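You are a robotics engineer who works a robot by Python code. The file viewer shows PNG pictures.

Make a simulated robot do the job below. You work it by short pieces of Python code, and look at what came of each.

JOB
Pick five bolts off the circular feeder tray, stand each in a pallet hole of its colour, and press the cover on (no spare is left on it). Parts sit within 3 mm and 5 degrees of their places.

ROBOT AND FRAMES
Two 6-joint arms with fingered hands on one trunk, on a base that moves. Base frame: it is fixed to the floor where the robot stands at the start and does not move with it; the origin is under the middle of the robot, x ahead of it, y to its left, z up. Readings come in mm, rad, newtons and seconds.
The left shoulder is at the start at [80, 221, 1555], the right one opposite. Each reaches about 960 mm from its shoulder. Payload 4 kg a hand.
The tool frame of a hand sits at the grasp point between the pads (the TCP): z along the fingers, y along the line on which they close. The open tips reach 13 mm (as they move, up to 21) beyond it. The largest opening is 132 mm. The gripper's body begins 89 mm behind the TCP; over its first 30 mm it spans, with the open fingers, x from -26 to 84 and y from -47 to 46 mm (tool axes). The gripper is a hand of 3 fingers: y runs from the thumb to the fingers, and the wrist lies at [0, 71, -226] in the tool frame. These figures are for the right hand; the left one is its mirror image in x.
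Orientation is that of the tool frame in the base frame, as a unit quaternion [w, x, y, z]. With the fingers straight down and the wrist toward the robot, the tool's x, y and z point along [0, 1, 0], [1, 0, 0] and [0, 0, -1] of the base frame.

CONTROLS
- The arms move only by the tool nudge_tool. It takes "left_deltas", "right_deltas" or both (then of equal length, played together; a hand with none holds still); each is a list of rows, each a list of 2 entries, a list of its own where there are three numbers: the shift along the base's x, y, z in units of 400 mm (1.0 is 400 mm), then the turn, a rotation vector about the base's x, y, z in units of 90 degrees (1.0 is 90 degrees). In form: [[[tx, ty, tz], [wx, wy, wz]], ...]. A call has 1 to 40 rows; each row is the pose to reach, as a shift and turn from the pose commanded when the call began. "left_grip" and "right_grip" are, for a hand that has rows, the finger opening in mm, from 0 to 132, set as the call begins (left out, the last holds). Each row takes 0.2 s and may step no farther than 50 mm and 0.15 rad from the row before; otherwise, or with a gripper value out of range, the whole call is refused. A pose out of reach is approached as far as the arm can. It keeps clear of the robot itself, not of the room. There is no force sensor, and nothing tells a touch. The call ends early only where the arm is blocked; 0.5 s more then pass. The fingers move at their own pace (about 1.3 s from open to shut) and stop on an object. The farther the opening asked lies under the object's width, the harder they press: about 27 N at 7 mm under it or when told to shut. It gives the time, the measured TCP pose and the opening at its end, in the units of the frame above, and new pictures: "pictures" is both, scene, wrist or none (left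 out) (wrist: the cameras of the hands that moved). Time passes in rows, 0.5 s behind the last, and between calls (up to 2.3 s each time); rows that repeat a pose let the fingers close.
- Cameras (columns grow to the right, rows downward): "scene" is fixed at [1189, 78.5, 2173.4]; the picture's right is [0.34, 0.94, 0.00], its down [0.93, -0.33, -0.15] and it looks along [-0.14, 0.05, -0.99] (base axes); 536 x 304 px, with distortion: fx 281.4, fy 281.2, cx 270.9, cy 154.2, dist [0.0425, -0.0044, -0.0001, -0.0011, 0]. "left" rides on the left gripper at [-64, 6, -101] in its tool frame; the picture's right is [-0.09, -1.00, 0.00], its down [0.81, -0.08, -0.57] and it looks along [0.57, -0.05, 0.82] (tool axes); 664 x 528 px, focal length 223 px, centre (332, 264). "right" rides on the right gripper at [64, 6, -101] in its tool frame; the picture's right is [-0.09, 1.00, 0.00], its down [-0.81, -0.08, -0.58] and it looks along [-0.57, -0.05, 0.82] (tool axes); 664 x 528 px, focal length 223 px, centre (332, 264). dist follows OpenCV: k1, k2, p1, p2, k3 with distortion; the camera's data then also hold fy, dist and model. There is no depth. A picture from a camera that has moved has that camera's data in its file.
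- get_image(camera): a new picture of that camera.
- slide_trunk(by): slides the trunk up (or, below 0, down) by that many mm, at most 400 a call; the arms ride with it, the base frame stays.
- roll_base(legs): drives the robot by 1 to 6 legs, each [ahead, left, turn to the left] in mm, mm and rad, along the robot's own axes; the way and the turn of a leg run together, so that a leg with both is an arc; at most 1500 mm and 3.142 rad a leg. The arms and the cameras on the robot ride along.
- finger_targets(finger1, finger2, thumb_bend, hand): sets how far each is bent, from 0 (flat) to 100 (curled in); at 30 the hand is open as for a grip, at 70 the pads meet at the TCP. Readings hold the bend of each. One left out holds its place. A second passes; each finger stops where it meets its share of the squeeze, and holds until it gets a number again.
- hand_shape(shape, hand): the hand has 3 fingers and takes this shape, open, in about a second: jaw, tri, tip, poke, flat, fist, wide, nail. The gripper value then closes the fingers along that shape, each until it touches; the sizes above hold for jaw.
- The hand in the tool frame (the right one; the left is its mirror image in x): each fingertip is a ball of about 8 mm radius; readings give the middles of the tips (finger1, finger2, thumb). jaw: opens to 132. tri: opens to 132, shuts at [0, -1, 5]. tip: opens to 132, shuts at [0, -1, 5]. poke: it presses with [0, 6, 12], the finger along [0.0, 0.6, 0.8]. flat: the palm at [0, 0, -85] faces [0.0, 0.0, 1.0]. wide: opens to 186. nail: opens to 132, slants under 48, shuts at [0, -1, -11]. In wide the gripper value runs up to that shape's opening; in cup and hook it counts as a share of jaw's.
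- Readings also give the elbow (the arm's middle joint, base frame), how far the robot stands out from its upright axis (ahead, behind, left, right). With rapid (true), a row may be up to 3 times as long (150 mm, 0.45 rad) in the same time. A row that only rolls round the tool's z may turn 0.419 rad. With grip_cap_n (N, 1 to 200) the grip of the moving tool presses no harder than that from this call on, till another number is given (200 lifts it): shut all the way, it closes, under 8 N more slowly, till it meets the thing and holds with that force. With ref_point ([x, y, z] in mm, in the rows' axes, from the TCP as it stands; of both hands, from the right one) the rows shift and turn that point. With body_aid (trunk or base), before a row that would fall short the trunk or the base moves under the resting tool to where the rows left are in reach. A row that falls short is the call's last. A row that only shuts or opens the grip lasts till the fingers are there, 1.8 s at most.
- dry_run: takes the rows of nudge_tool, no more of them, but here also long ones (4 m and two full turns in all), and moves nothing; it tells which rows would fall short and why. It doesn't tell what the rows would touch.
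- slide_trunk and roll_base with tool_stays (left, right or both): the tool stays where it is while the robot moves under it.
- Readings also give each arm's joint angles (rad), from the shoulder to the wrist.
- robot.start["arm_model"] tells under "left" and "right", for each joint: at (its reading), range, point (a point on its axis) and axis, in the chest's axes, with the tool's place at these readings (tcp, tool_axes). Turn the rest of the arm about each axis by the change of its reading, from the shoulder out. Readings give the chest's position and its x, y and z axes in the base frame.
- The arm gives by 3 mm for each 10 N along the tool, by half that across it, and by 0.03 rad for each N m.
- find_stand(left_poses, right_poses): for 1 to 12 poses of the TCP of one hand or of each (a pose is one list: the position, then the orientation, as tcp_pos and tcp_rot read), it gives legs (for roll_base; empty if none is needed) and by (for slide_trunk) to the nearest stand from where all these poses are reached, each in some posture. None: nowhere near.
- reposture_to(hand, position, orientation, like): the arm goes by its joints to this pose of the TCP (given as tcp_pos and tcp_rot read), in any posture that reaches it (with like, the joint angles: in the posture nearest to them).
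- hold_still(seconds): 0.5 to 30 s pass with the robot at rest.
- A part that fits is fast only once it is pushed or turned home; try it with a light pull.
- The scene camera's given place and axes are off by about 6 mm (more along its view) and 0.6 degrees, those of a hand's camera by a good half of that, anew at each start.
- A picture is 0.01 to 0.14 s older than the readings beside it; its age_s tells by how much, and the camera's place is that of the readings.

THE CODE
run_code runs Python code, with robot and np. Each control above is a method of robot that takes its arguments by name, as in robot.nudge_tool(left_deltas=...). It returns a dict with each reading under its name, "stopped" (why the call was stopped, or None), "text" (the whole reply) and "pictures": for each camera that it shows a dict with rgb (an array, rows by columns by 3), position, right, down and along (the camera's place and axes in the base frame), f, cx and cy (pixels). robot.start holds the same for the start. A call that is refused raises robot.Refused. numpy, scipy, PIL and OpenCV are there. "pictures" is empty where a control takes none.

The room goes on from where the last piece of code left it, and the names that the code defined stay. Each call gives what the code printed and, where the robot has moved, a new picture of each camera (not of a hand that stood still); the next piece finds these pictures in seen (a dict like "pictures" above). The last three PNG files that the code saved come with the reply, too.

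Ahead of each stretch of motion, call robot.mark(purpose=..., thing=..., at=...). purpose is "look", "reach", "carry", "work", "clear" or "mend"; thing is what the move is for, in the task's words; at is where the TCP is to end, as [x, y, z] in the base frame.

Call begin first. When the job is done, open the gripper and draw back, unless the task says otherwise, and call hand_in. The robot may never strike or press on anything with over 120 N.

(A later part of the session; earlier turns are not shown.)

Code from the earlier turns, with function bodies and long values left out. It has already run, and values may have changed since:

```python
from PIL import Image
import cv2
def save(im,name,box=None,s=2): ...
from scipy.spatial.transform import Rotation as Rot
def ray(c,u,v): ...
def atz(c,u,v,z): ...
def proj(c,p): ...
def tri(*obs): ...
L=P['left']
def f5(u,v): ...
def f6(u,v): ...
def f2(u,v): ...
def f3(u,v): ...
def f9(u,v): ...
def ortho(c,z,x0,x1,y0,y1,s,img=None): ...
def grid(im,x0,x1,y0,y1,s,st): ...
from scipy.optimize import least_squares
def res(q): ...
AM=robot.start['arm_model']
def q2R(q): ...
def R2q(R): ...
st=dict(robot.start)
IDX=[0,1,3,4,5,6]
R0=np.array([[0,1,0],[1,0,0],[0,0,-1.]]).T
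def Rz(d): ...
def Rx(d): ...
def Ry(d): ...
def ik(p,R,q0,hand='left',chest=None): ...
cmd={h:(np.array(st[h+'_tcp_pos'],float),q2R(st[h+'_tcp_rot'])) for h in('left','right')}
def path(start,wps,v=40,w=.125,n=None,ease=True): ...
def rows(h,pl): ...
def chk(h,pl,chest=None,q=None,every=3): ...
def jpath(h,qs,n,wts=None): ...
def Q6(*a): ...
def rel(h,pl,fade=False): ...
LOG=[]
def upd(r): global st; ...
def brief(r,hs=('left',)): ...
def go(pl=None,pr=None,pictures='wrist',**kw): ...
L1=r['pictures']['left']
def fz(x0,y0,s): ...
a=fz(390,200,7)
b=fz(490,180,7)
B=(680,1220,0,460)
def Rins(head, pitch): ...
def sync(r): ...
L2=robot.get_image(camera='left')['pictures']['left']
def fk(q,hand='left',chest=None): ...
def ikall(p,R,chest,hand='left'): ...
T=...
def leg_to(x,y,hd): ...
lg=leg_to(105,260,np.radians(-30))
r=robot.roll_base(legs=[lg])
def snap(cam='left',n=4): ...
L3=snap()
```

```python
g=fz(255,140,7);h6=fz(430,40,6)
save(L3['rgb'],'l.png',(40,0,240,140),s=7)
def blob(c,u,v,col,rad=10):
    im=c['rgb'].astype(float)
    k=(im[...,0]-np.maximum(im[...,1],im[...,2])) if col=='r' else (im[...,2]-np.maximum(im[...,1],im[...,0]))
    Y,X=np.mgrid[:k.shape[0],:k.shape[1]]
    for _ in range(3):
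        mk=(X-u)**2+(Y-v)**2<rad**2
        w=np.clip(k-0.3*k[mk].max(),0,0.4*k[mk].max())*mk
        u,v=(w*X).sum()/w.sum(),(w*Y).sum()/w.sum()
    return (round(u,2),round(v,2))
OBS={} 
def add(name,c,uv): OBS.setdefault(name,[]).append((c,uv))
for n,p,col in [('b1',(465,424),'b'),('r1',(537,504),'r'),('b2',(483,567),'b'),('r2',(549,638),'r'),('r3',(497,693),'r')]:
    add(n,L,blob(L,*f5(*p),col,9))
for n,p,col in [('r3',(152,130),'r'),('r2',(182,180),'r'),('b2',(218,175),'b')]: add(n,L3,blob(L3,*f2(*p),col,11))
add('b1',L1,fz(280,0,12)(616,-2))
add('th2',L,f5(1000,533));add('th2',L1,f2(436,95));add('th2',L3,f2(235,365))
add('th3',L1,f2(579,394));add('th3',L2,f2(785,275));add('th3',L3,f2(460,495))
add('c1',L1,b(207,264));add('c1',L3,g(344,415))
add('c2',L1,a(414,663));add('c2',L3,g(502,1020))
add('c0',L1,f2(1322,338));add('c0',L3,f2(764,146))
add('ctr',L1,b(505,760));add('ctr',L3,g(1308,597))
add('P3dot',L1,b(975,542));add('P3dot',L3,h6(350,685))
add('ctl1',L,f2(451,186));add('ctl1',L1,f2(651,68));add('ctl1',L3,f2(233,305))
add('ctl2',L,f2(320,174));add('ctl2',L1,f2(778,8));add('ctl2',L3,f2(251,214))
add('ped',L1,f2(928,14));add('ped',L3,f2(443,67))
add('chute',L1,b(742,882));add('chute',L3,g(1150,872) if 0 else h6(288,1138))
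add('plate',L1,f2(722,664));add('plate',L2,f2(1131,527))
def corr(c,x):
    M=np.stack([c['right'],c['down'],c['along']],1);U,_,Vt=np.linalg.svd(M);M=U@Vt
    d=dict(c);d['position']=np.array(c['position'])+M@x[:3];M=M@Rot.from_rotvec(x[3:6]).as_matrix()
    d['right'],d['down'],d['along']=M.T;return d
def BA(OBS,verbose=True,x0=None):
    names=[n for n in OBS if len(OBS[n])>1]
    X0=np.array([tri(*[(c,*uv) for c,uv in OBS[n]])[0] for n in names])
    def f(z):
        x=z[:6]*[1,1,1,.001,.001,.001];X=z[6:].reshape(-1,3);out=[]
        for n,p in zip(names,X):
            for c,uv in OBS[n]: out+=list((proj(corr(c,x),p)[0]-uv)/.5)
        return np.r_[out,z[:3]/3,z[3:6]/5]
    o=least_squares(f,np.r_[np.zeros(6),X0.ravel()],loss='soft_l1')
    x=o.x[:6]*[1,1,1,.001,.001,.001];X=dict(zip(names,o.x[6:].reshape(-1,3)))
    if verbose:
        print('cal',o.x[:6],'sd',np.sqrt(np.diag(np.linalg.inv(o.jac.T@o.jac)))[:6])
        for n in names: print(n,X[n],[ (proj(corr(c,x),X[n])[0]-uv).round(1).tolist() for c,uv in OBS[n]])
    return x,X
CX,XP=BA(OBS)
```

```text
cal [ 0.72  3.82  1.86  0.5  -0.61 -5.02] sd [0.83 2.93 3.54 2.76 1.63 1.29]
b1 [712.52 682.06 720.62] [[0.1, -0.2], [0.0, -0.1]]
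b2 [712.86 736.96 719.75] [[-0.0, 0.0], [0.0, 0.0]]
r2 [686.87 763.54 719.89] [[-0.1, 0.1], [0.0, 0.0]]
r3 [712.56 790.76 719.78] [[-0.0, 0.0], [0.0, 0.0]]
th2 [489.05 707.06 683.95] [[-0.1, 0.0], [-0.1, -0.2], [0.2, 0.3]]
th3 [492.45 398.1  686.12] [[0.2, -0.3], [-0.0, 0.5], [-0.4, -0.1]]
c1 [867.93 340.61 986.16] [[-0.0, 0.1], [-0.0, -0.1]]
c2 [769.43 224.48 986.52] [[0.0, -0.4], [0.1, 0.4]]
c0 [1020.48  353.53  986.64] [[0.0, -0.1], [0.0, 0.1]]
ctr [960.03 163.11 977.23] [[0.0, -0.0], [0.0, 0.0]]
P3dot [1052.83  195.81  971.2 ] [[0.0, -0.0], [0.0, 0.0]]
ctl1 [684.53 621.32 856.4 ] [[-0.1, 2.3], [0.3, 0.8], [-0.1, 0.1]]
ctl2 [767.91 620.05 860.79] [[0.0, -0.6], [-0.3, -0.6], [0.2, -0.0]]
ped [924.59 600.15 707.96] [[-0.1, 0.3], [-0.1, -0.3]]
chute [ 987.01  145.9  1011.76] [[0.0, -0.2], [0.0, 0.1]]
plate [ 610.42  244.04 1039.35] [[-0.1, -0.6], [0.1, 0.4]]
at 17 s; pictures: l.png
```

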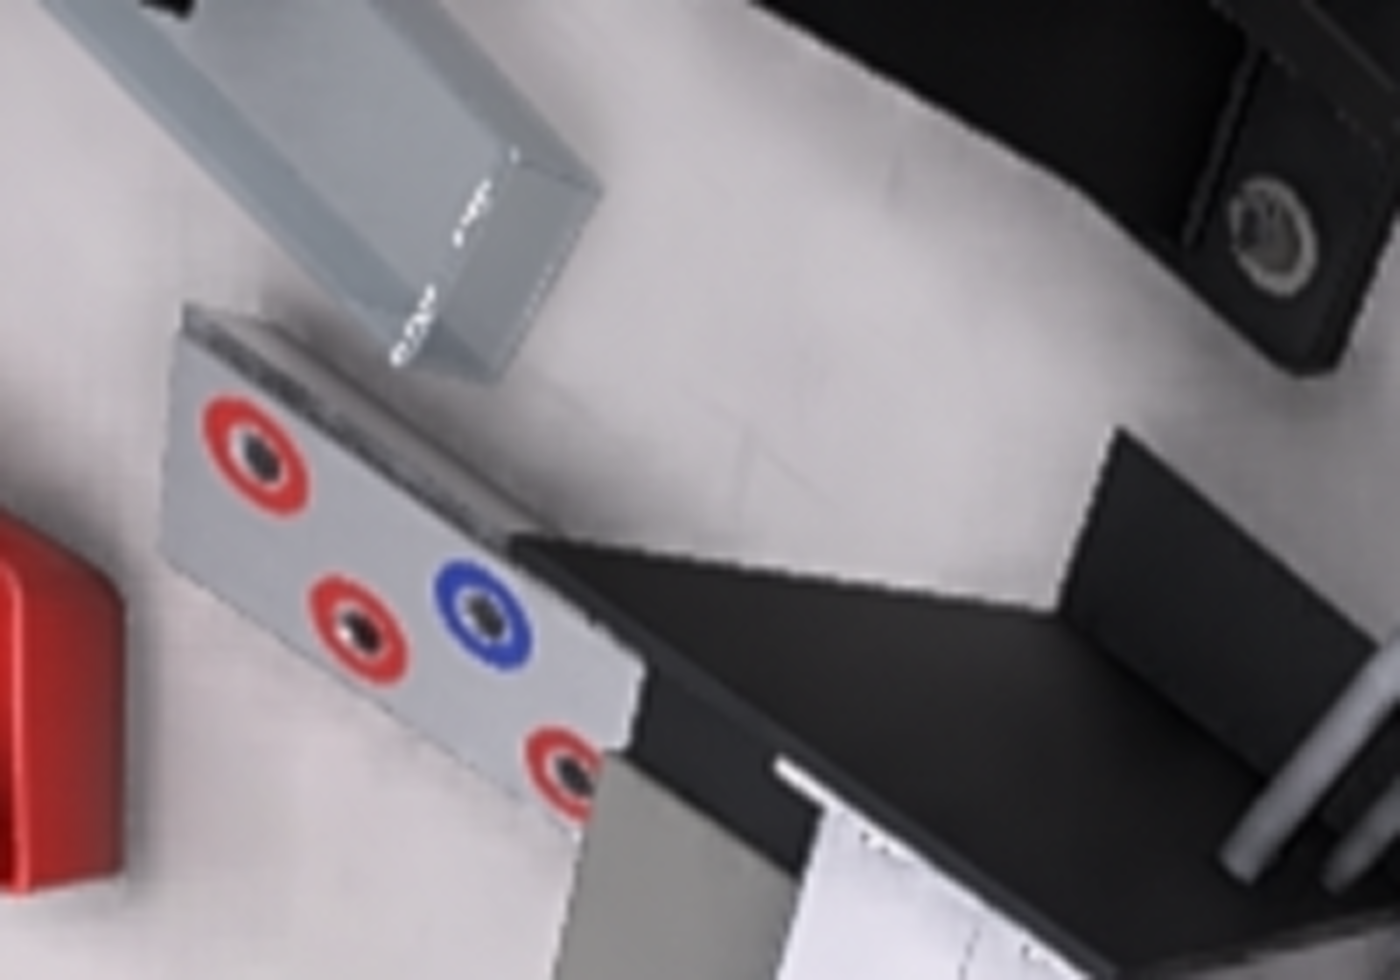

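```python
cL1,cL3=corr(L1,CX),corr(L3,CX)
print('A head',tri((cL1,*a(535,250)),(cL3,*g(130,695))))
print('A dot',tri((cL1,*a(560,232)),(cL3,*g(125,673))))
print('A tip',tri((cL1,*a(378,398)),(cL3,*g(183,862))))
print('B head',tri((cL1,*a(297,562)),(cL3,*g(264,1010))))
for z in (991,995): print(z,[atz(cL3,*g(*p),z).round(1) for p in [(125,673),(135,708),(183,862),(264,1010)]])
Bx=(720,830,260,380)
Image.fromarray(np.hstack([grid(ortho(cc,993,*Bx,6),*Bx,6,10) for cc in(cL1,cL3)])).save('o.png')
```

```text
A head (array([795.3, 341.8, 994.5]), [0.1, 0.1])
A dot (array([799.6, 345.2, 995.5]), [0.2, 0.2])
A tip (array([764.3, 311.2, 990.8]), [0.7, 0.7])
B head (array([742.6, 274.5, 994.9]), [0.1, 0.1])
991 [array([797. , 344.9, 991. ]), array([791.1, 339.1, 991. ]), array([764. , 310.7, 991. ]), array([739.4, 273. , 991. ])]
995 [array([799.4, 345.3, 995. ]), array([793.7, 339.6, 995. ]), array([766.9, 311.6, 995. ]), array([742.6, 274.4, 995. ])]
at 17 s; pictures: o.png
```

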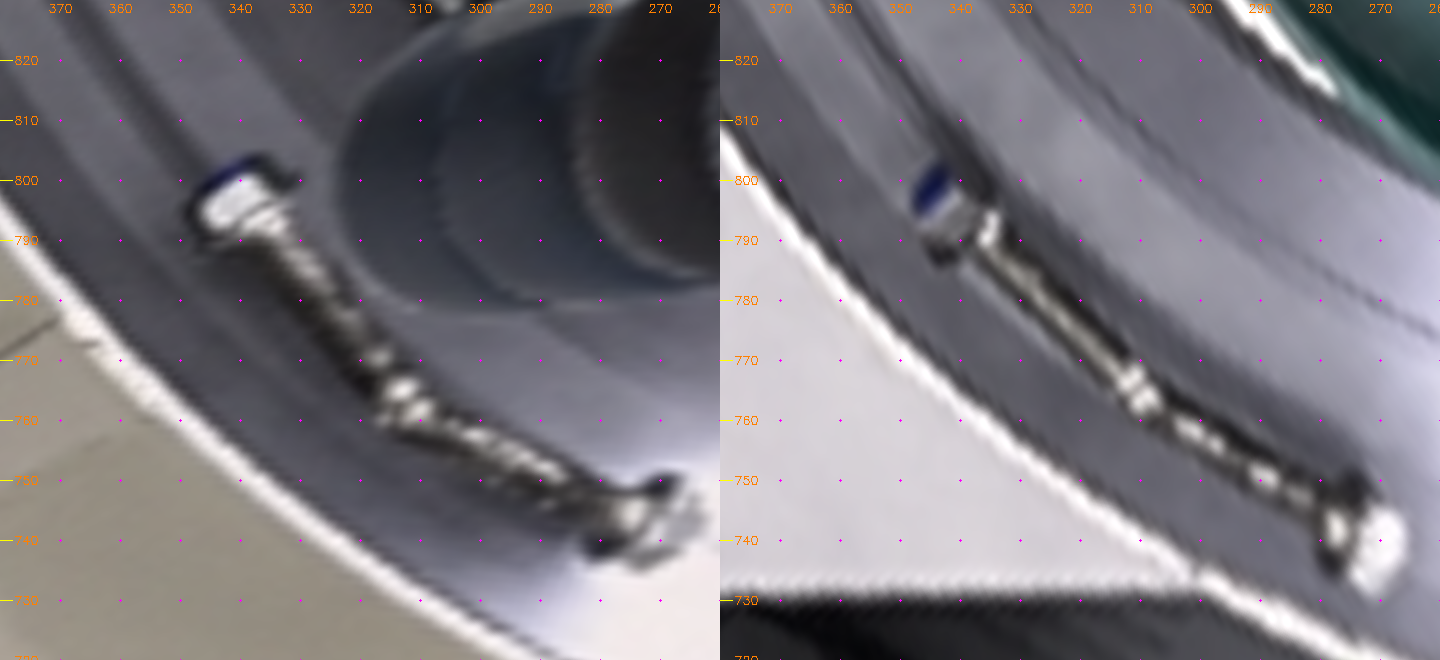

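```python
def Rpick(headdeg,lean=0,roll=0):
    # camera on the head side; lean>0 leans the hand toward the head; roll about the bolt axis
    return Rz(headdeg+90)@R0@Ry(lean)@Rx(roll)
pl=path(cmd['left'],[([815,335,1085],Rpick(42)),([788.5,334.5,1030],Rpick(43.8))],v=28)
chk('left',pl)
robot.mark(purpose='reach',thing='blue bolt on the feeder ring',at=[788,334,1030])
r=go(pl,left_grip=36)
L4=snap();save(L4['rgb'],'l.png',s=2)
```

```text
0 [ 912.  335. 1169.] [ 0.53  0.64  1.39  0.55 -1.58  2.32] 0.0 elb [ 550.  398. 1278.] wr [ 873.  394. 1395.]
3 [ 854.  335. 1129.] [ 0.52  0.44  1.61  0.52 -1.56  2.39] 0.0 elb [ 489.  398. 1233.] wr [ 811.  391. 1355.]
6 [ 809.  335. 1076.] [ 0.51  0.27  1.7   0.48 -1.45  2.41] 0.0 elb [ 432.  398. 1204.] wr [ 761.  387. 1301.]
9 [ 789.  334. 1030.] [ 0.51  0.18  1.68  0.48 -1.35  2.39] 0.0 elb [ 401.  398. 1194.] wr [ 740.  386. 1256.]
t 20.1 stopped None chest [116.3, 254.6, 1555.5] [112.8, 256.3, -0.545]
left [ 787.3  335.6 1029.2] err [-1.2  1.1 -0.8] rot err deg [ 0.11  0.04 -0.26] w 34.9 q [0.508, 0.175, 0.0, 1.695, 0.476, -1.356, 2.389] tips [[-11.9, 26.6, 5.7], [12.7, 25.6, 4.8], [0.2, -27.0, 4.5]]
at 20 s; pictures: scene, left, l.png
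```

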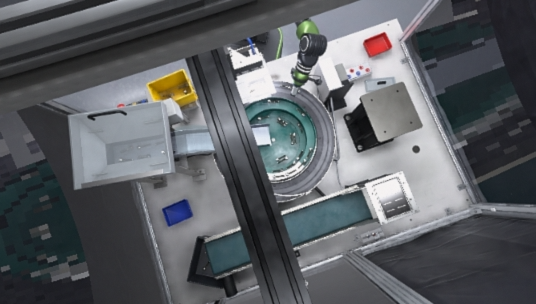

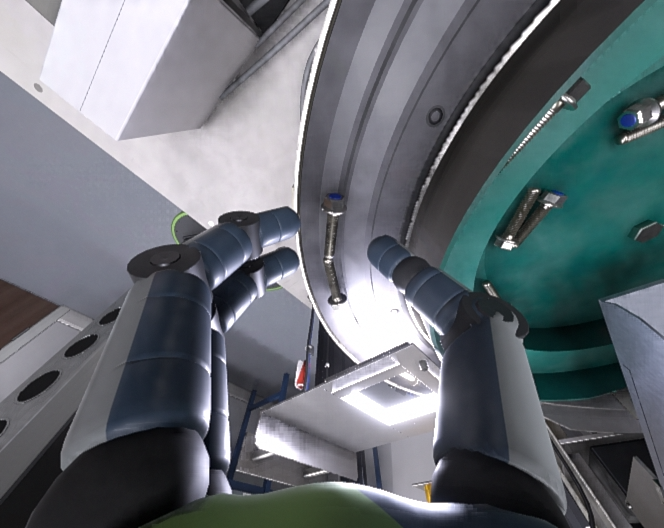

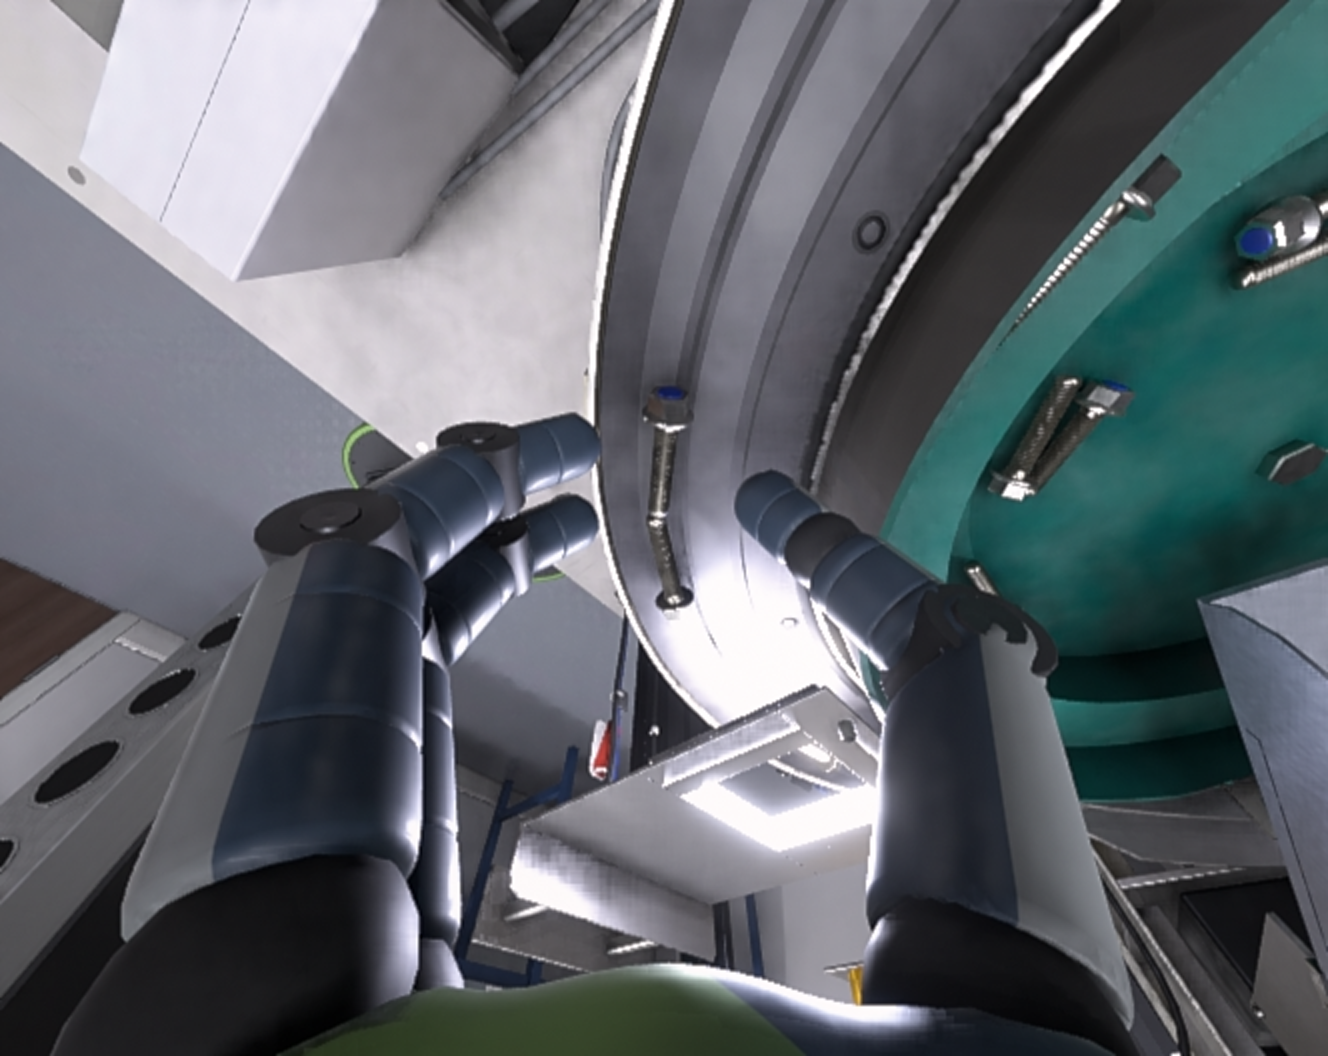

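```python
def tag(c):
    c['tcp']=np.array(st['left_tcp_pos'],float);c['R']=q2R(st['left_tcp_rot']);c['tips']=np.array(st['left_fingertips']);return c
tag(L4)
def toolcam(c,x=None):
    d=corr(c,CX if x is None else x);R=c['R'];e=dict(d)
    e['position']=R.T@(d['position']-c['tcp'])
    for k in('right','down','along'): e[k]=R.T@d[k]
    return e
def atx(c,u,v,x):
    o,d=ray(c,u,v);return o+d*(x-o[0])/d[0]
T4=toolcam(L4);print(T4['position'],T4['right'],T4['down'],T4['along'])
def view(c,box,s,pts=(),circ=(),lines=(),name='l.png',gain=1):
    im=cv2.resize(c['rgb'][box[1]:box[3],box[0]:box[2]],None,fx=s,fy=s,interpolation=cv2.INTER_CUBIC)
    if gain!=1: im=(255*(im/255.)**(1/gain)).astype(np.uint8)
    im=np.ascontiguousarray(im)
    def px(uv): return (int(round(((uv[0]-box[0]+.5)*s-.5)*8)),int(round(((uv[1]-box[1]+.5)*s-.5)*8)))
    for uv in pts: cv2.circle(im,px(uv),16,(255,0,255),-1,cv2.LINE_AA,3)
    for ln in lines:
        for p,q in zip(ln[:-1],ln[1:]): cv2.line(im,px(p),px(q),(0,255,0),1,cv2.LINE_AA,3)
    if name: Image.fromarray(im).save(name)
    return im
def sphere(c,p,r):
    d=np.array(p)-c['position'];D=np.linalg.norm(d);d/=D;u=np.cross(d,[.3,.5,.8]);u/=np.linalg.norm(u);v=np.cross(d,u)
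    t=np.linspace(0,2*np.pi,40)[:,None];return proj(c,np.array(p)+r*(np.cos(t)*u+np.sin(t)*v))
tips=[[-12,26,5],[12,26,5],[0,-26.5,4.3]]
view(L4,(220,170,440,330),6,lines=[sphere(T4,p,8) for p in tips])
for n,p,x in [('f dist joint',(482,440),-22),('f mid joint',(332,517),-24),('th joint',(820,550),0),('th mid',(985,622),-12)]: print(n,atx(T4,*f2(*p),x))
view(L4,(470,60,664,310),5,name='l2.png')
```

```text
[ -59.37    3.39 -104.32] [-0.1 -1.   0. ] [ 0.81 -0.08 -0.57] [ 0.57 -0.05  0.82]
f dist joint [-22.    34.23 -26.91]
f mid joint [-24.    42.64 -57.16]
th joint [  0.   -38.14 -22.65]
th mid [-12.   -51.93 -54.82]
at 20 s; pictures: l.png, l2.png
```

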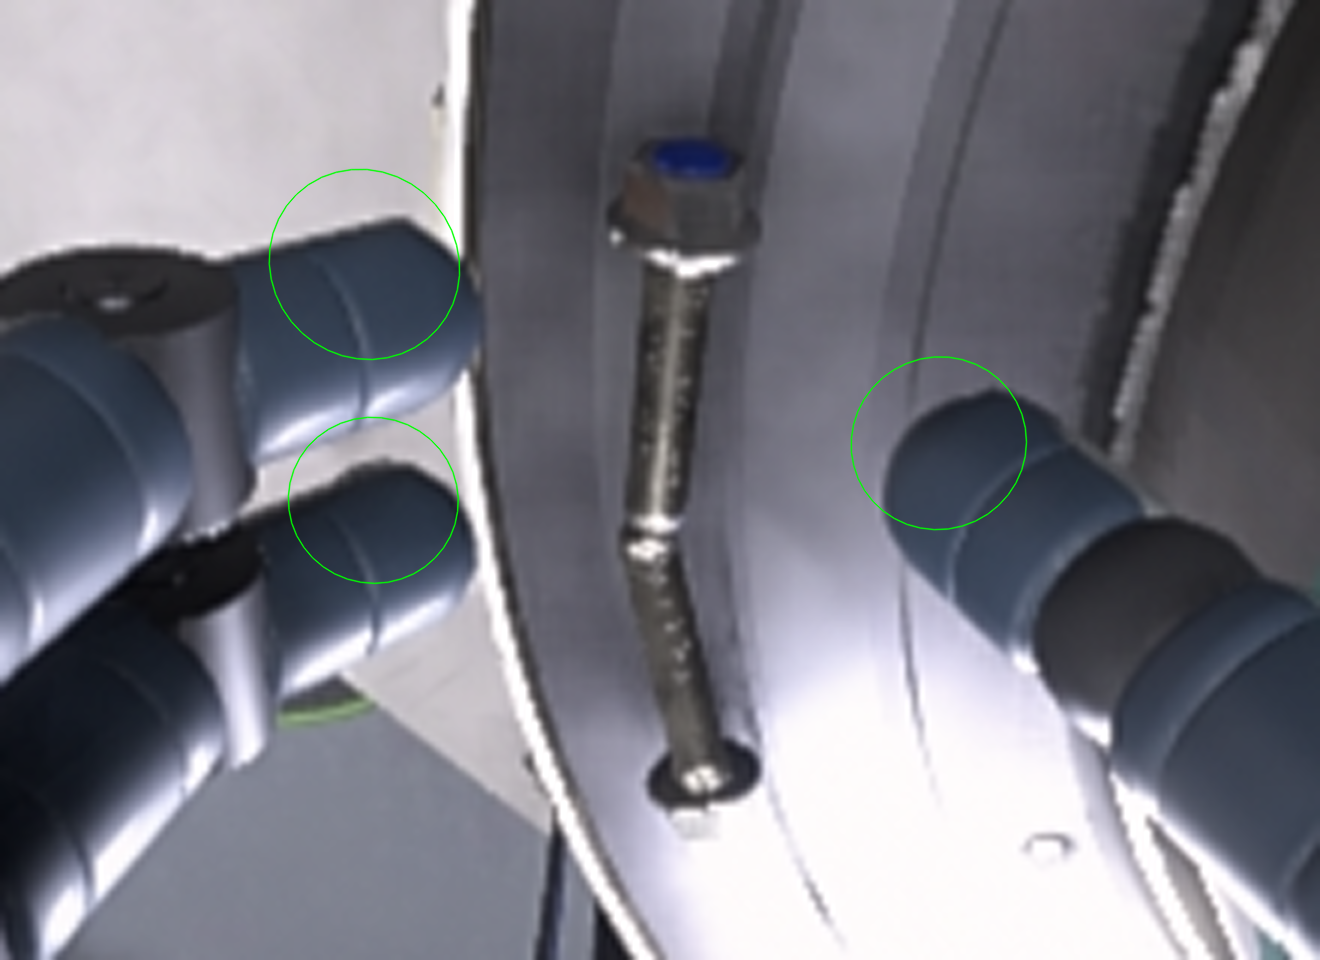

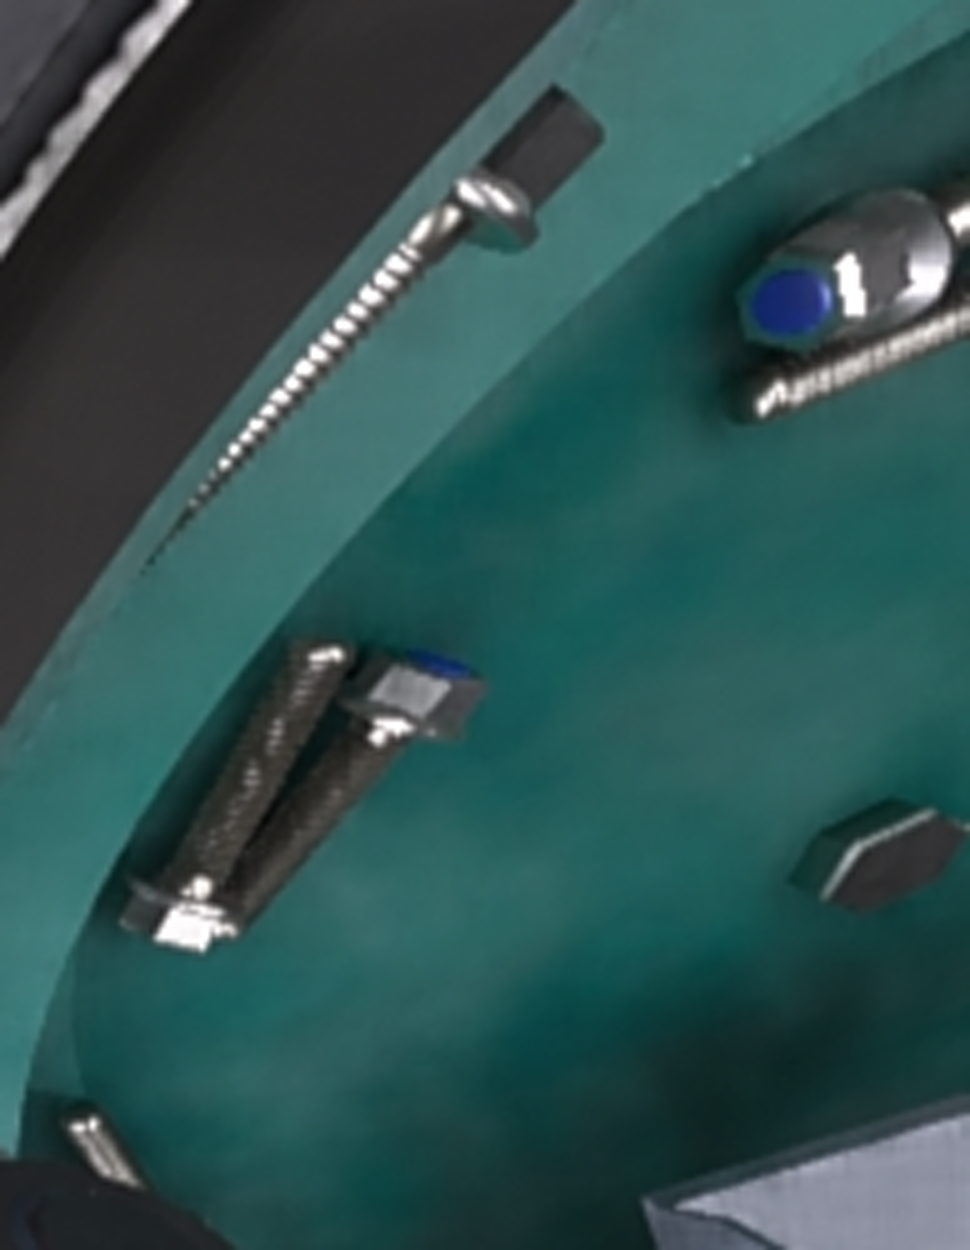

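```python
k6=fz(220,170,6);k5=fz(470,60,5)
add('c1',L4,f2(870,232));add('c2',L4,k6(1048,848));add('th2',L4,f2(77,175));add('ctr',L4,k5(888,862))
add('Adot',L3,g(125,673));add('Adot',L4,k6(690,158))
add('P1dot',L3,g(908,521));add('P1dot',L4,k5(441,663))
add('P2dot',L1,b(574,436));add('P2dot',L4,k5(790,303))
add('ctl3',L1,f2(646,281));add('ctl3',L4,f2(236,280))
TIPS=[(L4,tips[0],k6(390,315)),(L4,tips[1],k6(392,548)),(L4,tips[2],k6(972,480))]
def BA(OBS,verbose=True,wt=1.5):
    names=[n for n in OBS if len(OBS[n])>1]
    X0=np.array([tri(*[(c,*uv) for c,uv in OBS[n]])[0] for n in names])
    def f(z):
        x=z[:6]*[1,1,1,.001,.001,.001];X=z[6:].reshape(-1,3);out=[];cc={}
        for n,p in zip(names,X):
            for c,uv in OBS[n]:
                if id(c) not in cc: cc[id(c)]=corr(c,x)
                out+=list((proj(cc[id(c)],p)[0]-uv)/.5)
        for c,p,uv in TIPS: out+=list((proj(toolcam(c,x),p)[0]-uv)/wt)
        return np.r_[out,z[:3]/3,z[3:6]/5]
    o=least_squares(f,np.r_[np.zeros(6),X0.ravel()],loss='soft_l1')
    x=o.x[:6]*[1,1,1,.001,.001,.001];X=dict(zip(names,o.x[6:].reshape(-1,3)))
    if verbose:
        print('cal',o.x[:6],'sd',np.sqrt(np.diag(np.linalg.inv(o.jac.T@o.jac)))[:6])
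        for n in names: print(n,X[n],[ (proj(corr(c,x),X[n])[0]-uv).round(1).tolist() for c,uv in OBS[n]])
        print('tips',[(proj(toolcam(c,x),p)[0]-uv).round(1).tolist() for c,p,uv in TIPS])
    return x,X
_=BA(OBS,wt=100)[0]
CX,XP=BA(OBS)
T4=toolcam(L4);print(T4['position'])
```

```text
cal [ 0.55  2.1   1.36 -2.72 -0.19 -4.93] sd [0.67 2.17 2.99 1.42 1.18 1.12]
b1 [712.52 681.96 719.72] [[0.2, -0.3], [0.0, -0.2]]
b2 [712.82 736.86 718.92] [[0.0, -0.1], [-0.0, -0.0]]
r2 [686.82 763.46 719.04] [[0.0, -0.0], [-0.0, -0.0]]
r3 [712.52 790.65 718.85] [[0.1, -0.1], [-0.0, -0.1]]
th2 [489.36 707.14 683.22] [[-0.3, -0.1], [-0.1, -0.5], [0.2, 0.0], [-0.0, 0.5]]
th3 [492.39 397.92 686.39] [[0.2, -0.2], [-0.0, 0.5], [-0.4, -0.1]]
c1 [868.5  340.91 985.72] [[0.0, 0.2], [0.1, -0.0], [-0.1, -0.1]]
c2 [770.14 224.37 986.77] [[0.3, -0.2], [0.4, 0.5], [-0.3, -0.1]]
c0 [1021.03  354.12  986.17] [[0.0, -0.1], [0.0, 0.1]]
ctr [960.28 163.16 977.25] [[-0.3, 0.1], [0.0, 0.4], [0.1, -0.3]]
P3dot [1053.26  196.52  971.28] [[0.0, -0.1], [0.0, 0.1]]
ctl1 [684.66 621.58 855.75] [[-0.1, 2.9], [0.3, 0.8], [-0.1, 0.1]]
ctl2 [768.06 620.09 860.26] [[-0.0, -0.2], [-0.1, -0.4], [0.2, 0.1]]
ped [924.53 600.   707.12] [[-0.1, 0.3], [-0.2, -0.3]]
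chute [ 987.63  146.59 1011.9 ] [[0.0, -0.3], [0.1, 0.2]]
plate [ 610.73  244.91 1039.43] [[-0.1, -0.7], [0.1, 0.4]]
Adot [800.22 345.58 995.57] [[0.1, 0.2], [-0.0, -0.1]]
P1dot [918.44 236.72 971.11] [[0.1, 0.2], [-0.0, -0.1]]
P2dot [960.78 257.58 969.77] [[-0.1, 0.1], [0.0, -0.1]]
ctl3 [637.6  508.13 865.27] [[0.0, -0.1], [-0.0, 0.1]]
tips [[-3.7, -5.5], [-2.6, -5.7], [-5.8, -3.7]]
cal [-0.72 -0.63  4.7  -2.96  1.61 -4.21] sd [0.68 0.7  1.53 1.41 1.17 1.15]
b1 [712.11 681.71 717.31] [[0.1, -0.2], [0.0, -0.1]]
b2 [712.96 736.65 714.44] [[0.1, -0.1], [-0.0, -0.1]]
r2 [686.97 763.23 714.47] [[0.0, -0.1], [-0.0, -0.0]]
r3 [712.62 790.38 714.28] [[0.1, -0.2], [-0.1, -0.1]]
th2 [489.29 707.16 678.36] [[-0.2, 0.0], [0.0, -0.5], [0.1, 0.0], [-0.0, 0.5]]
th3 [492.39 398.01 681.75] [[0.2, -0.2], [-0.0, 0.6], [-0.5, -0.1]]
c1 [868.   341.72 981.53] [[-0.1, -0.1], [-0.1, 0.1], [0.1, -0.0]]
c2 [769.65 225.04 982.56] [[0.2, -0.4], [0.3, 0.6], [-0.2, -0.0]]
c0 [1020.63  354.82  982.5 ] [[0.0, -0.2], [0.1, 0.2]]
ctr [960.01 163.69 973.22] [[-0.5, -0.1], [0.0, 0.5], [0.1, -0.2]]
P3dot [1052.91  197.37  967.8 ] [[0.0, -0.3], [0.1, 0.2]]
ctl1 [684.86 621.54 851.71] [[0.0, 3.0], [0.8, 0.9], [-0.3, 0.1]]
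ctl2 [767.95 620.12 856.32] [[0.2, -0.1], [0.2, -0.2], [0.0, 0.2]]
ped [924.52 600.24 702.76] [[-0.1, 0.4], [-0.2, -0.4]]
chute [ 987.33  147.4  1008.23] [[0.1, -0.5], [0.1, 0.3]]
plate [ 610.18  245.53 1035.66] [[-0.1, -0.6], [0.1, 0.4]]
Adot [799.44 346.2  990.31] [[0.1, 0.2], [-0.0, -0.1]]
P1dot [918.17 237.26 966.74] [[0.1, 0.2], [-0.0, -0.1]]
P2dot [957.7  260.88 969.01] [[-0.1, 0.1], [0.0, -0.0]]
ctl3 [637.3  508.57 860.89] [[0.1, -0.2], [-0.0, 0.1]]
tips [[-3.2, -1.5], [-2.2, -1.1], [-2.7, 0.8]]
[-61.24   5.01 -99.44]
at 20 s; pictures: none, as the robot has not moved
```

```python
c4=corr(L4,CX)
dot=XP['Adot'];tp=atz(c4,*k6(655,522),dot[2]-4.5);d=(dot-tp)[:2];hd=np.degrees(np.arctan2(d[1],d[0]));d/=np.linalg.norm(d)
print(dot,tp,hd,np.linalg.norm(dot-tp))
print('flange',atz(c4,*k6(610,220),990),atz(c4,*k6(761,232),990),'shank',atz(c4,*k6(634,400),987.5),atz(c4,*k6(700,400),987.5))
gp=np.r_[dot[:2]-16*d,996.]
bias=np.array(st['left_tcp_pos'])-cmd['left'][0];print(gp,bias)
pl=path(cmd['left'],[(gp-bias*[1,1,0],Rpick(hd))],v=10)
robot.mark(purpose='reach',thing='blue bolt on the feeder ring',at=gp.round().tolist())
r=go(pl,left_grip=28)
L5=tag(snap());view(L5,(240,170,420,330),7,gain=1.3);
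```

```text
[799.44 346.2  990.31] [764.77 312.34 985.81] 44.32314367607205 48.665436032372924
flange [788.52 346.57 990.  ] [799.94 334.97 990.  ] shank [775.05 327.77 987.5 ] [780.99 322.67 987.5 ]
[787.99 335.02 996.  ] [-1.2  1.1 -0.8]
t 21.7 stopped None chest [116.3, 254.6, 1555.5] [112.8, 256.3, -0.545]
left [788.4 334.1 997.8] err [-0.8  0.2  1.8] rot err deg [ 0.17  0.19 -0.17] w 30.2 q [0.504, 0.162, 0.0, 1.613, 0.482, -1.267, 2.356] tips [[-11.7, 22.2, 5.1], [12.2, 22.5, 4.6], [-0.2, -23.1, 4.2]]
at 22 s; pictures: scene, left, l.png
```

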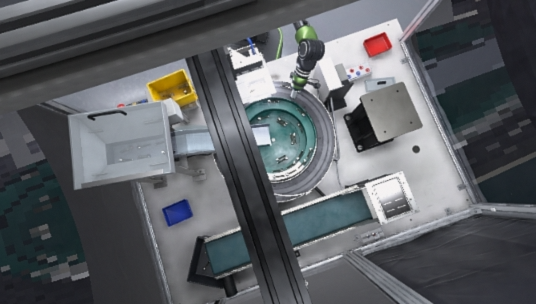

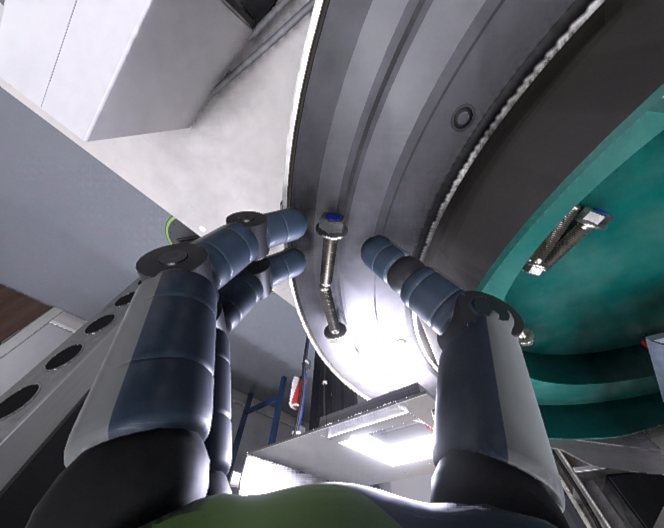

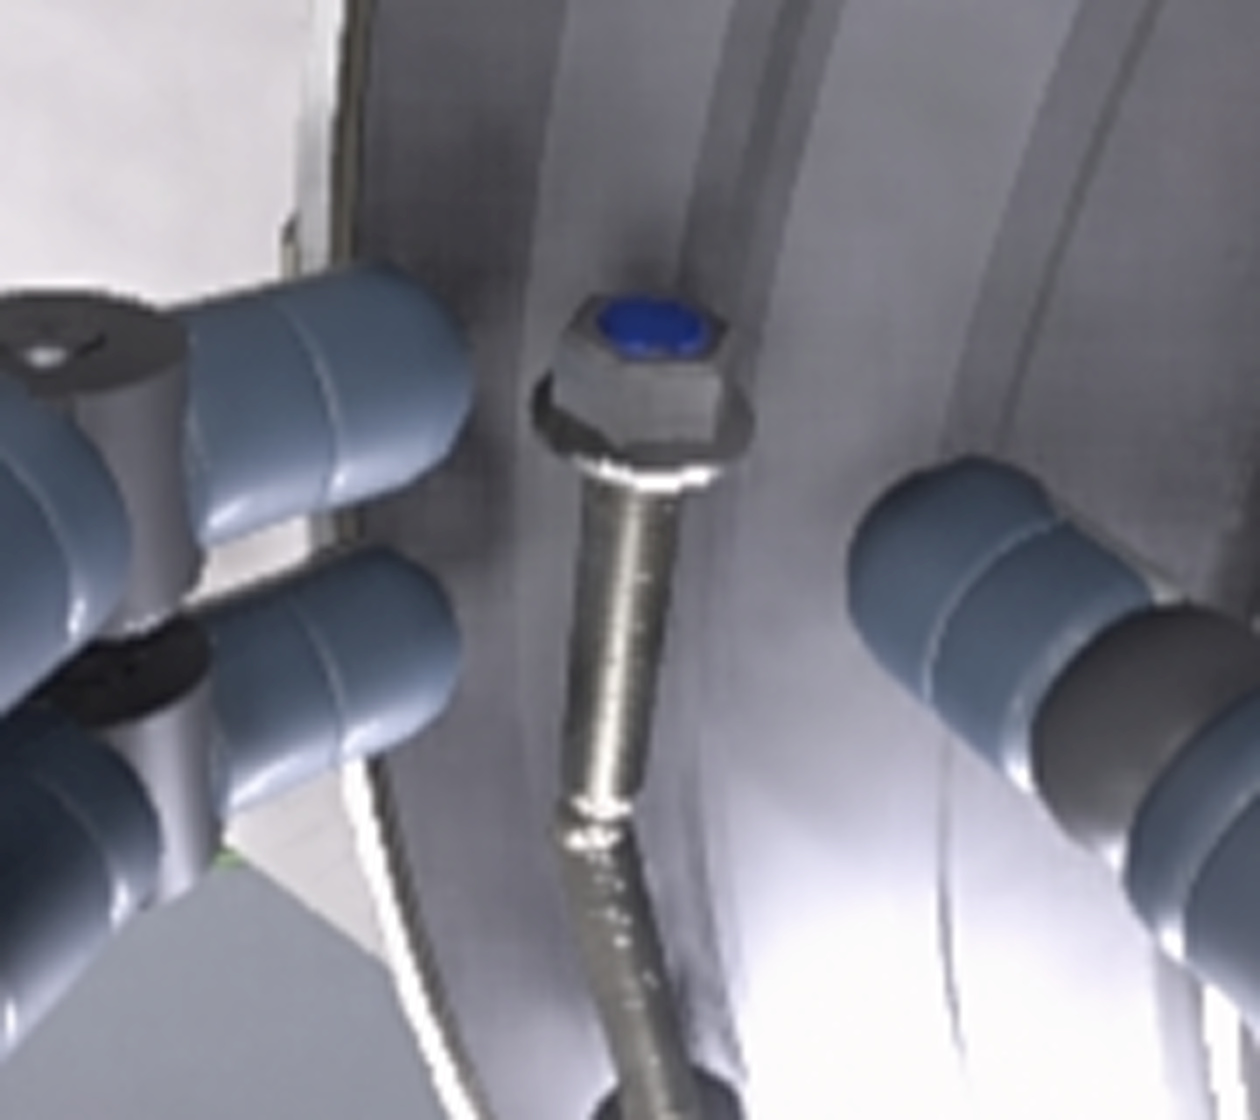

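```python
p0,Rc=cmd['left']
robot.mark(purpose='reach',thing='blue bolt on the feeder ring',at=(p0+[0,0,2]).round().tolist())
r=go([(p0+[0,0,2.2],Rc)]*4,left_grip=0,grip_cap_n=6)
print(r['left_bend'])
L6=tag(snap());view(L6,(240,170,420,330),7,gain=1.3);
```

```text
t 23.0 stopped None chest [116.0, 254.5, 1555.5] [112.8, 256.3, -0.545]
left [ 789.4  333.3 1000.3] err [ 0.2 -0.6  2.1] rot err deg [ 0.21  0.09 -0.17] w 1.6 q [0.503, 0.162, 0.0, 1.621, 0.48, -1.272, 2.361] tips [[-12.0, 9.7, 5.1], [11.8, 6.2, 5.0], [0.0, -11.1, 4.0]]
[69.0, 71.0, 69.0]
at 23 s; pictures: scene, left, l.png
```

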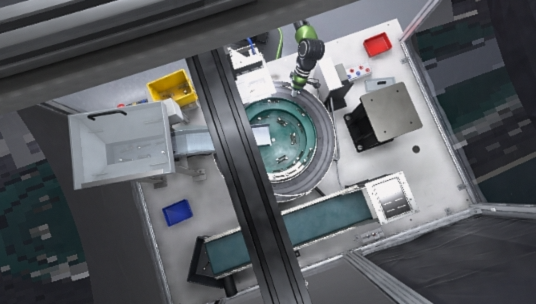

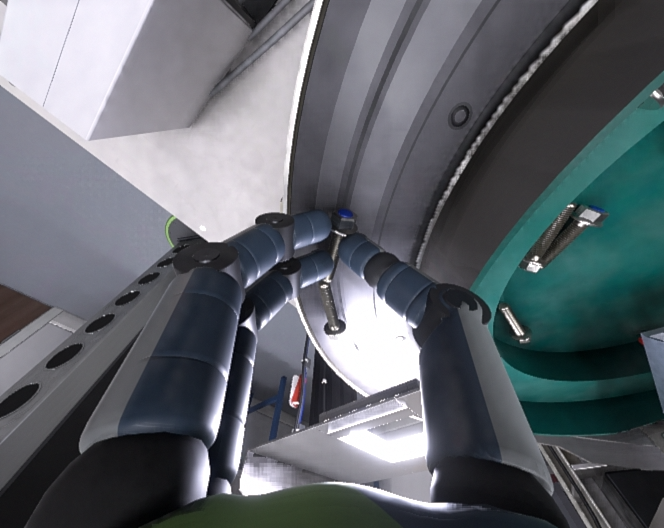

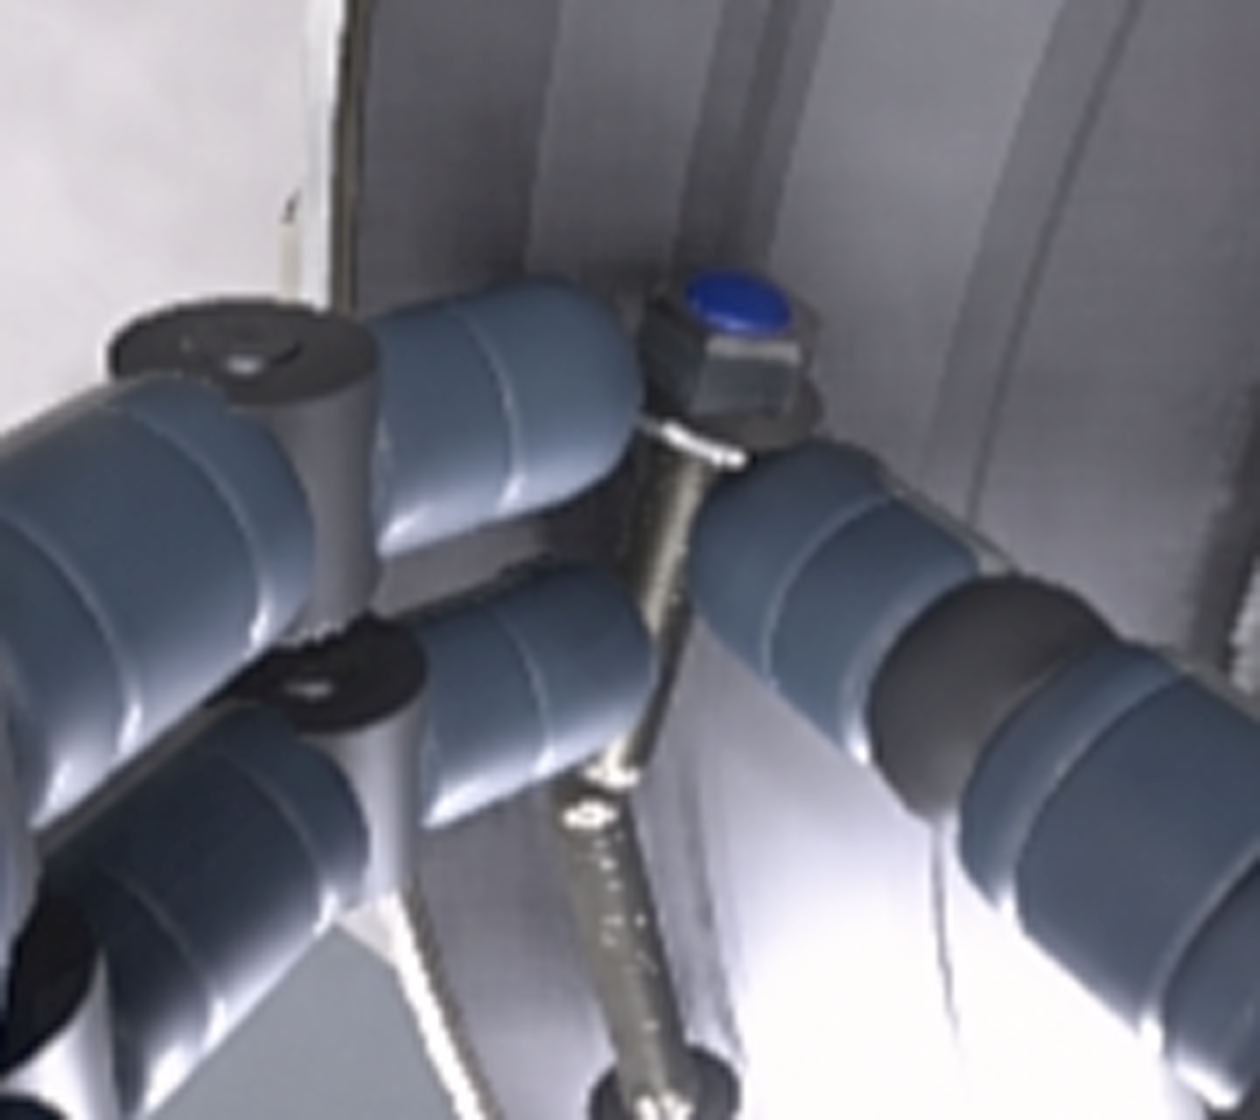

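```python
k7=fz(240,170,7)
def campose(c):
    # TCP pose from the camera's own data
    M=np.stack([c['right'],c['down'],c['along']],1);M4=np.stack([L4['right'],L4['down'],L4['along']],1)
    R=Rot.from_matrix(M@np.linalg.inv(L4['R'].T@M4)).as_matrix();return np.array(c['position'])-R@(L4['R'].T@(L4['position']-L4['tcp'])),R
for c in (L5,L6): print(campose(c)[0],c['tcp'])
c5,c6=corr(L5,CX),corr(L6,CX)
print('dot L5',atz(c5,*k7(654,325),990.3),tri((c5,*k7(654,325)),(c4,*k6(690,158)),(corr(L3,CX),*g(125,673))),atz(c5,*k7(601,806),985.8))
dot=atz(c6,*k7(738,302),990.3);tp=atz(c6,*k7(610,772),985.8);d=(dot-tp)[:2];hd=np.degrees(np.arctan2(d[1],d[0]));d/=np.linalg.norm(d);print(dot,tp,hd)
print('in tool',L6['R'].T@(dot-L6['tcp']),L6['R'].T@(tp-L6['tcp']))
```

```text
[786.92 334.25 995.41] [788.4 334.1 997.8]
[787.3  334.43 997.11] [ 789.4  333.3 1000.3]
dot L5 [798.84 346.34 990.3 ] (array([799.1, 346.2, 989.8]), [0.4, 0.3, 0.3]) [763.75 312.15 985.8 ]
[804.48 343.43 990.3 ] [766.54 313.88 985.8 ] 37.92452482391866
in tool [-17.86  -3.27  10.01] [29.95  1.93 14.46]
at 23 s; pictures: none, as the robot has not moved
```

```python
for r in [robot.start]+LOG:
    if 'left' in r['pictures']:
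        c=r['pictures']['left'];R=q2R(r['left_tcp_rot']);print(r['time_s'],r['left_tcp_pos'],c['position'],R.T@(c['position']-r['left_tcp_pos']),R.T@c['along'],c['age_s'])
for c in (L3,L4,L5,L6): print(c['position'],c['along'],c['right'])
print(seen['left']['position'])
print(open('now.json').read()[:1500])
```

```text
0.0 [529.4, 684.7, 1136.5] [ 537.7  617.9 1239.5] [ -67.09    8.01 -102.83] [ 0.57 -0.05  0.82] 0.083
6.1 [647.8, 487.4, 1173.3] [ 669.8  548.5 1274.8] [ -64.31    6.29 -101.7 ] [ 0.57 -0.05  0.82] 0.089
20.1 [787.3, 335.6, 1029.2] [ 830.3  382.4 1132.9] [ -63.49    4.5  -103.64] [ 0.57 -0.05  0.82] 0.089
21.7 [788.4, 334.1, 997.8] [ 829.6  381.8 1098.9] [ -62.75    5.97 -101.1 ] [ 0.57 -0.06  0.82] 0.1
23.0 [789.4, 333.3, 1000.3] [ 829.7  381.8 1100.8] [ -62.85    7.09 -100.38] [ 0.57 -0.06  0.82] 0.079
[ 972.6  375.5 1274.8] [-0.45 -0.36 -0.82] [ 0.63 -0.78 -0.01]
[ 830.3  382.4 1132.9] [-0.38 -0.43 -0.82] [ 0.75 -0.66 -0.  ]
[ 829.6  381.8 1098.9] [-0.38 -0.44 -0.82] [ 0.76 -0.65 -0.  ]
[ 829.7  381.8 1100.8] [-0.37 -0.44 -0.82] [ 0.76 -0.65 -0.  ]
[ 829.7  381.8 1100.8]
{"scene": "pics/047_scene", "right": "pics/047_right", "left": "pics/047_left"}
at 23 s; pictures: none, as the robot has not moved
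```

```python
Ms=[]
for r in [robot.start]+LOG:
    if 'left' in r['pictures']:
        c=r['pictures']['left'];Ms.append(q2R(r['left_tcp_rot']).T@np.stack([c['right'],c['down'],c['along']],1))
MC=Rot.from_matrix(np.array(Ms)).mean().as_matrix();PC=np.array([-64,6,-101.])
print(MC.T.round(4),[np.degrees(Rot.from_matrix(M@MC.T).as_rotvec()).round(2) for M in Ms])
def campose(c):
    M=Rot.from_matrix(np.stack([c['right'],c['down'],c['along']],1)).as_matrix();R=M@MC.T
    return np.array(c['position'])-R@PC,R
def tag(c):
    c['tcp'],c['R']=campose(c);c.setdefault('tips',np.array(st['left_fingertips']));return c
for c in (L4,L5,L6): tag(c);print(c['tcp'])
CX,XP=BA(OBS,verbose=False);print(CX,XP['Adot'],XP['c1'],XP['b2'],[(proj(toolcam(c),p)[0]-uv).round(1).tolist() for c,p,uv in TIPS])
c6=corr(L6,CX);z=XP['Adot'][2]
dot=atz(c6,*k7(738,302),z);tp=atz(c6,*k7(610,772),z-4.5);d=(dot-tp)[:2];hd=np.degrees(np.arctan2(d[1],d[0]));d/=np.linalg.norm(d);print(dot,tp,hd)
bias=L6['tcp']-cmd['left'][0];print('bias',bias)
gp=np.r_[dot[:2]-16.5*d,993.]
p0,Rc=cmd['left'];tgt=gp-bias
robot.mark(purpose='mend',thing='blue bolt, pinch was too high',at=gp.round().tolist())
pl=[(p0,Rc)]*2+path((p0,Rc),[(tgt,Rpick(hd))],n=3)
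r=go(pl,left_grip=28)
L7=tag(snap());print(L7['tcp'],L7['tcp']-cmd['left'][0]);view(L7,(240,170,420,330),7,gain=1.3);
```

```text
[[-0.09 -1.   -0.  ]
 [ 0.81 -0.08 -0.58]
 [ 0.57 -0.05  0.82]] [array([-0.07, -0.02,  0.04]), array([-0.04,  0.04,  0.04]), array([-0.08, -0.07, -0.02]), array([ 0.11,  0.06, -0.02]), array([ 0.09, -0.02, -0.05])]
[ 787.96  334.32 1031.76]
[787.6  332.98 997.97]
[787.98 333.16 999.67]
[-0.19  1.1   2.54 -0.    0.   -0.  ] [799.75 345.91 993.46] [868.19 341.35 984.25] [712.91 736.76 717.22] [[-1.3, -0.9], [-0.4, -0.7], [-1.2, 1.1]]
[804.81 343.17 993.46] [767.   313.73 988.96] 37.90965010666551
bias [-1.22 -0.76  1.47]
t 25.3 stopped None chest [116.5, 253.6, 1555.5] [112.8, 256.3, -0.545]
left [792.  333.2 994.3] err [-1.  -0.6  2.8] rot err deg [ 0.07 -0.22  0.26] w 27.8 q [0.517, 0.185, 0.0, 1.574, 0.538, -1.304, 2.241] tips [[-11.6, 21.7, 4.5], [11.8, 21.6, 4.1], [-0.1, -21.9, 3.4]]
[791.04 333.35 993.85] [-1.96 -0.44  2.32]
at 25 s; pictures: scene, left, l.png
```

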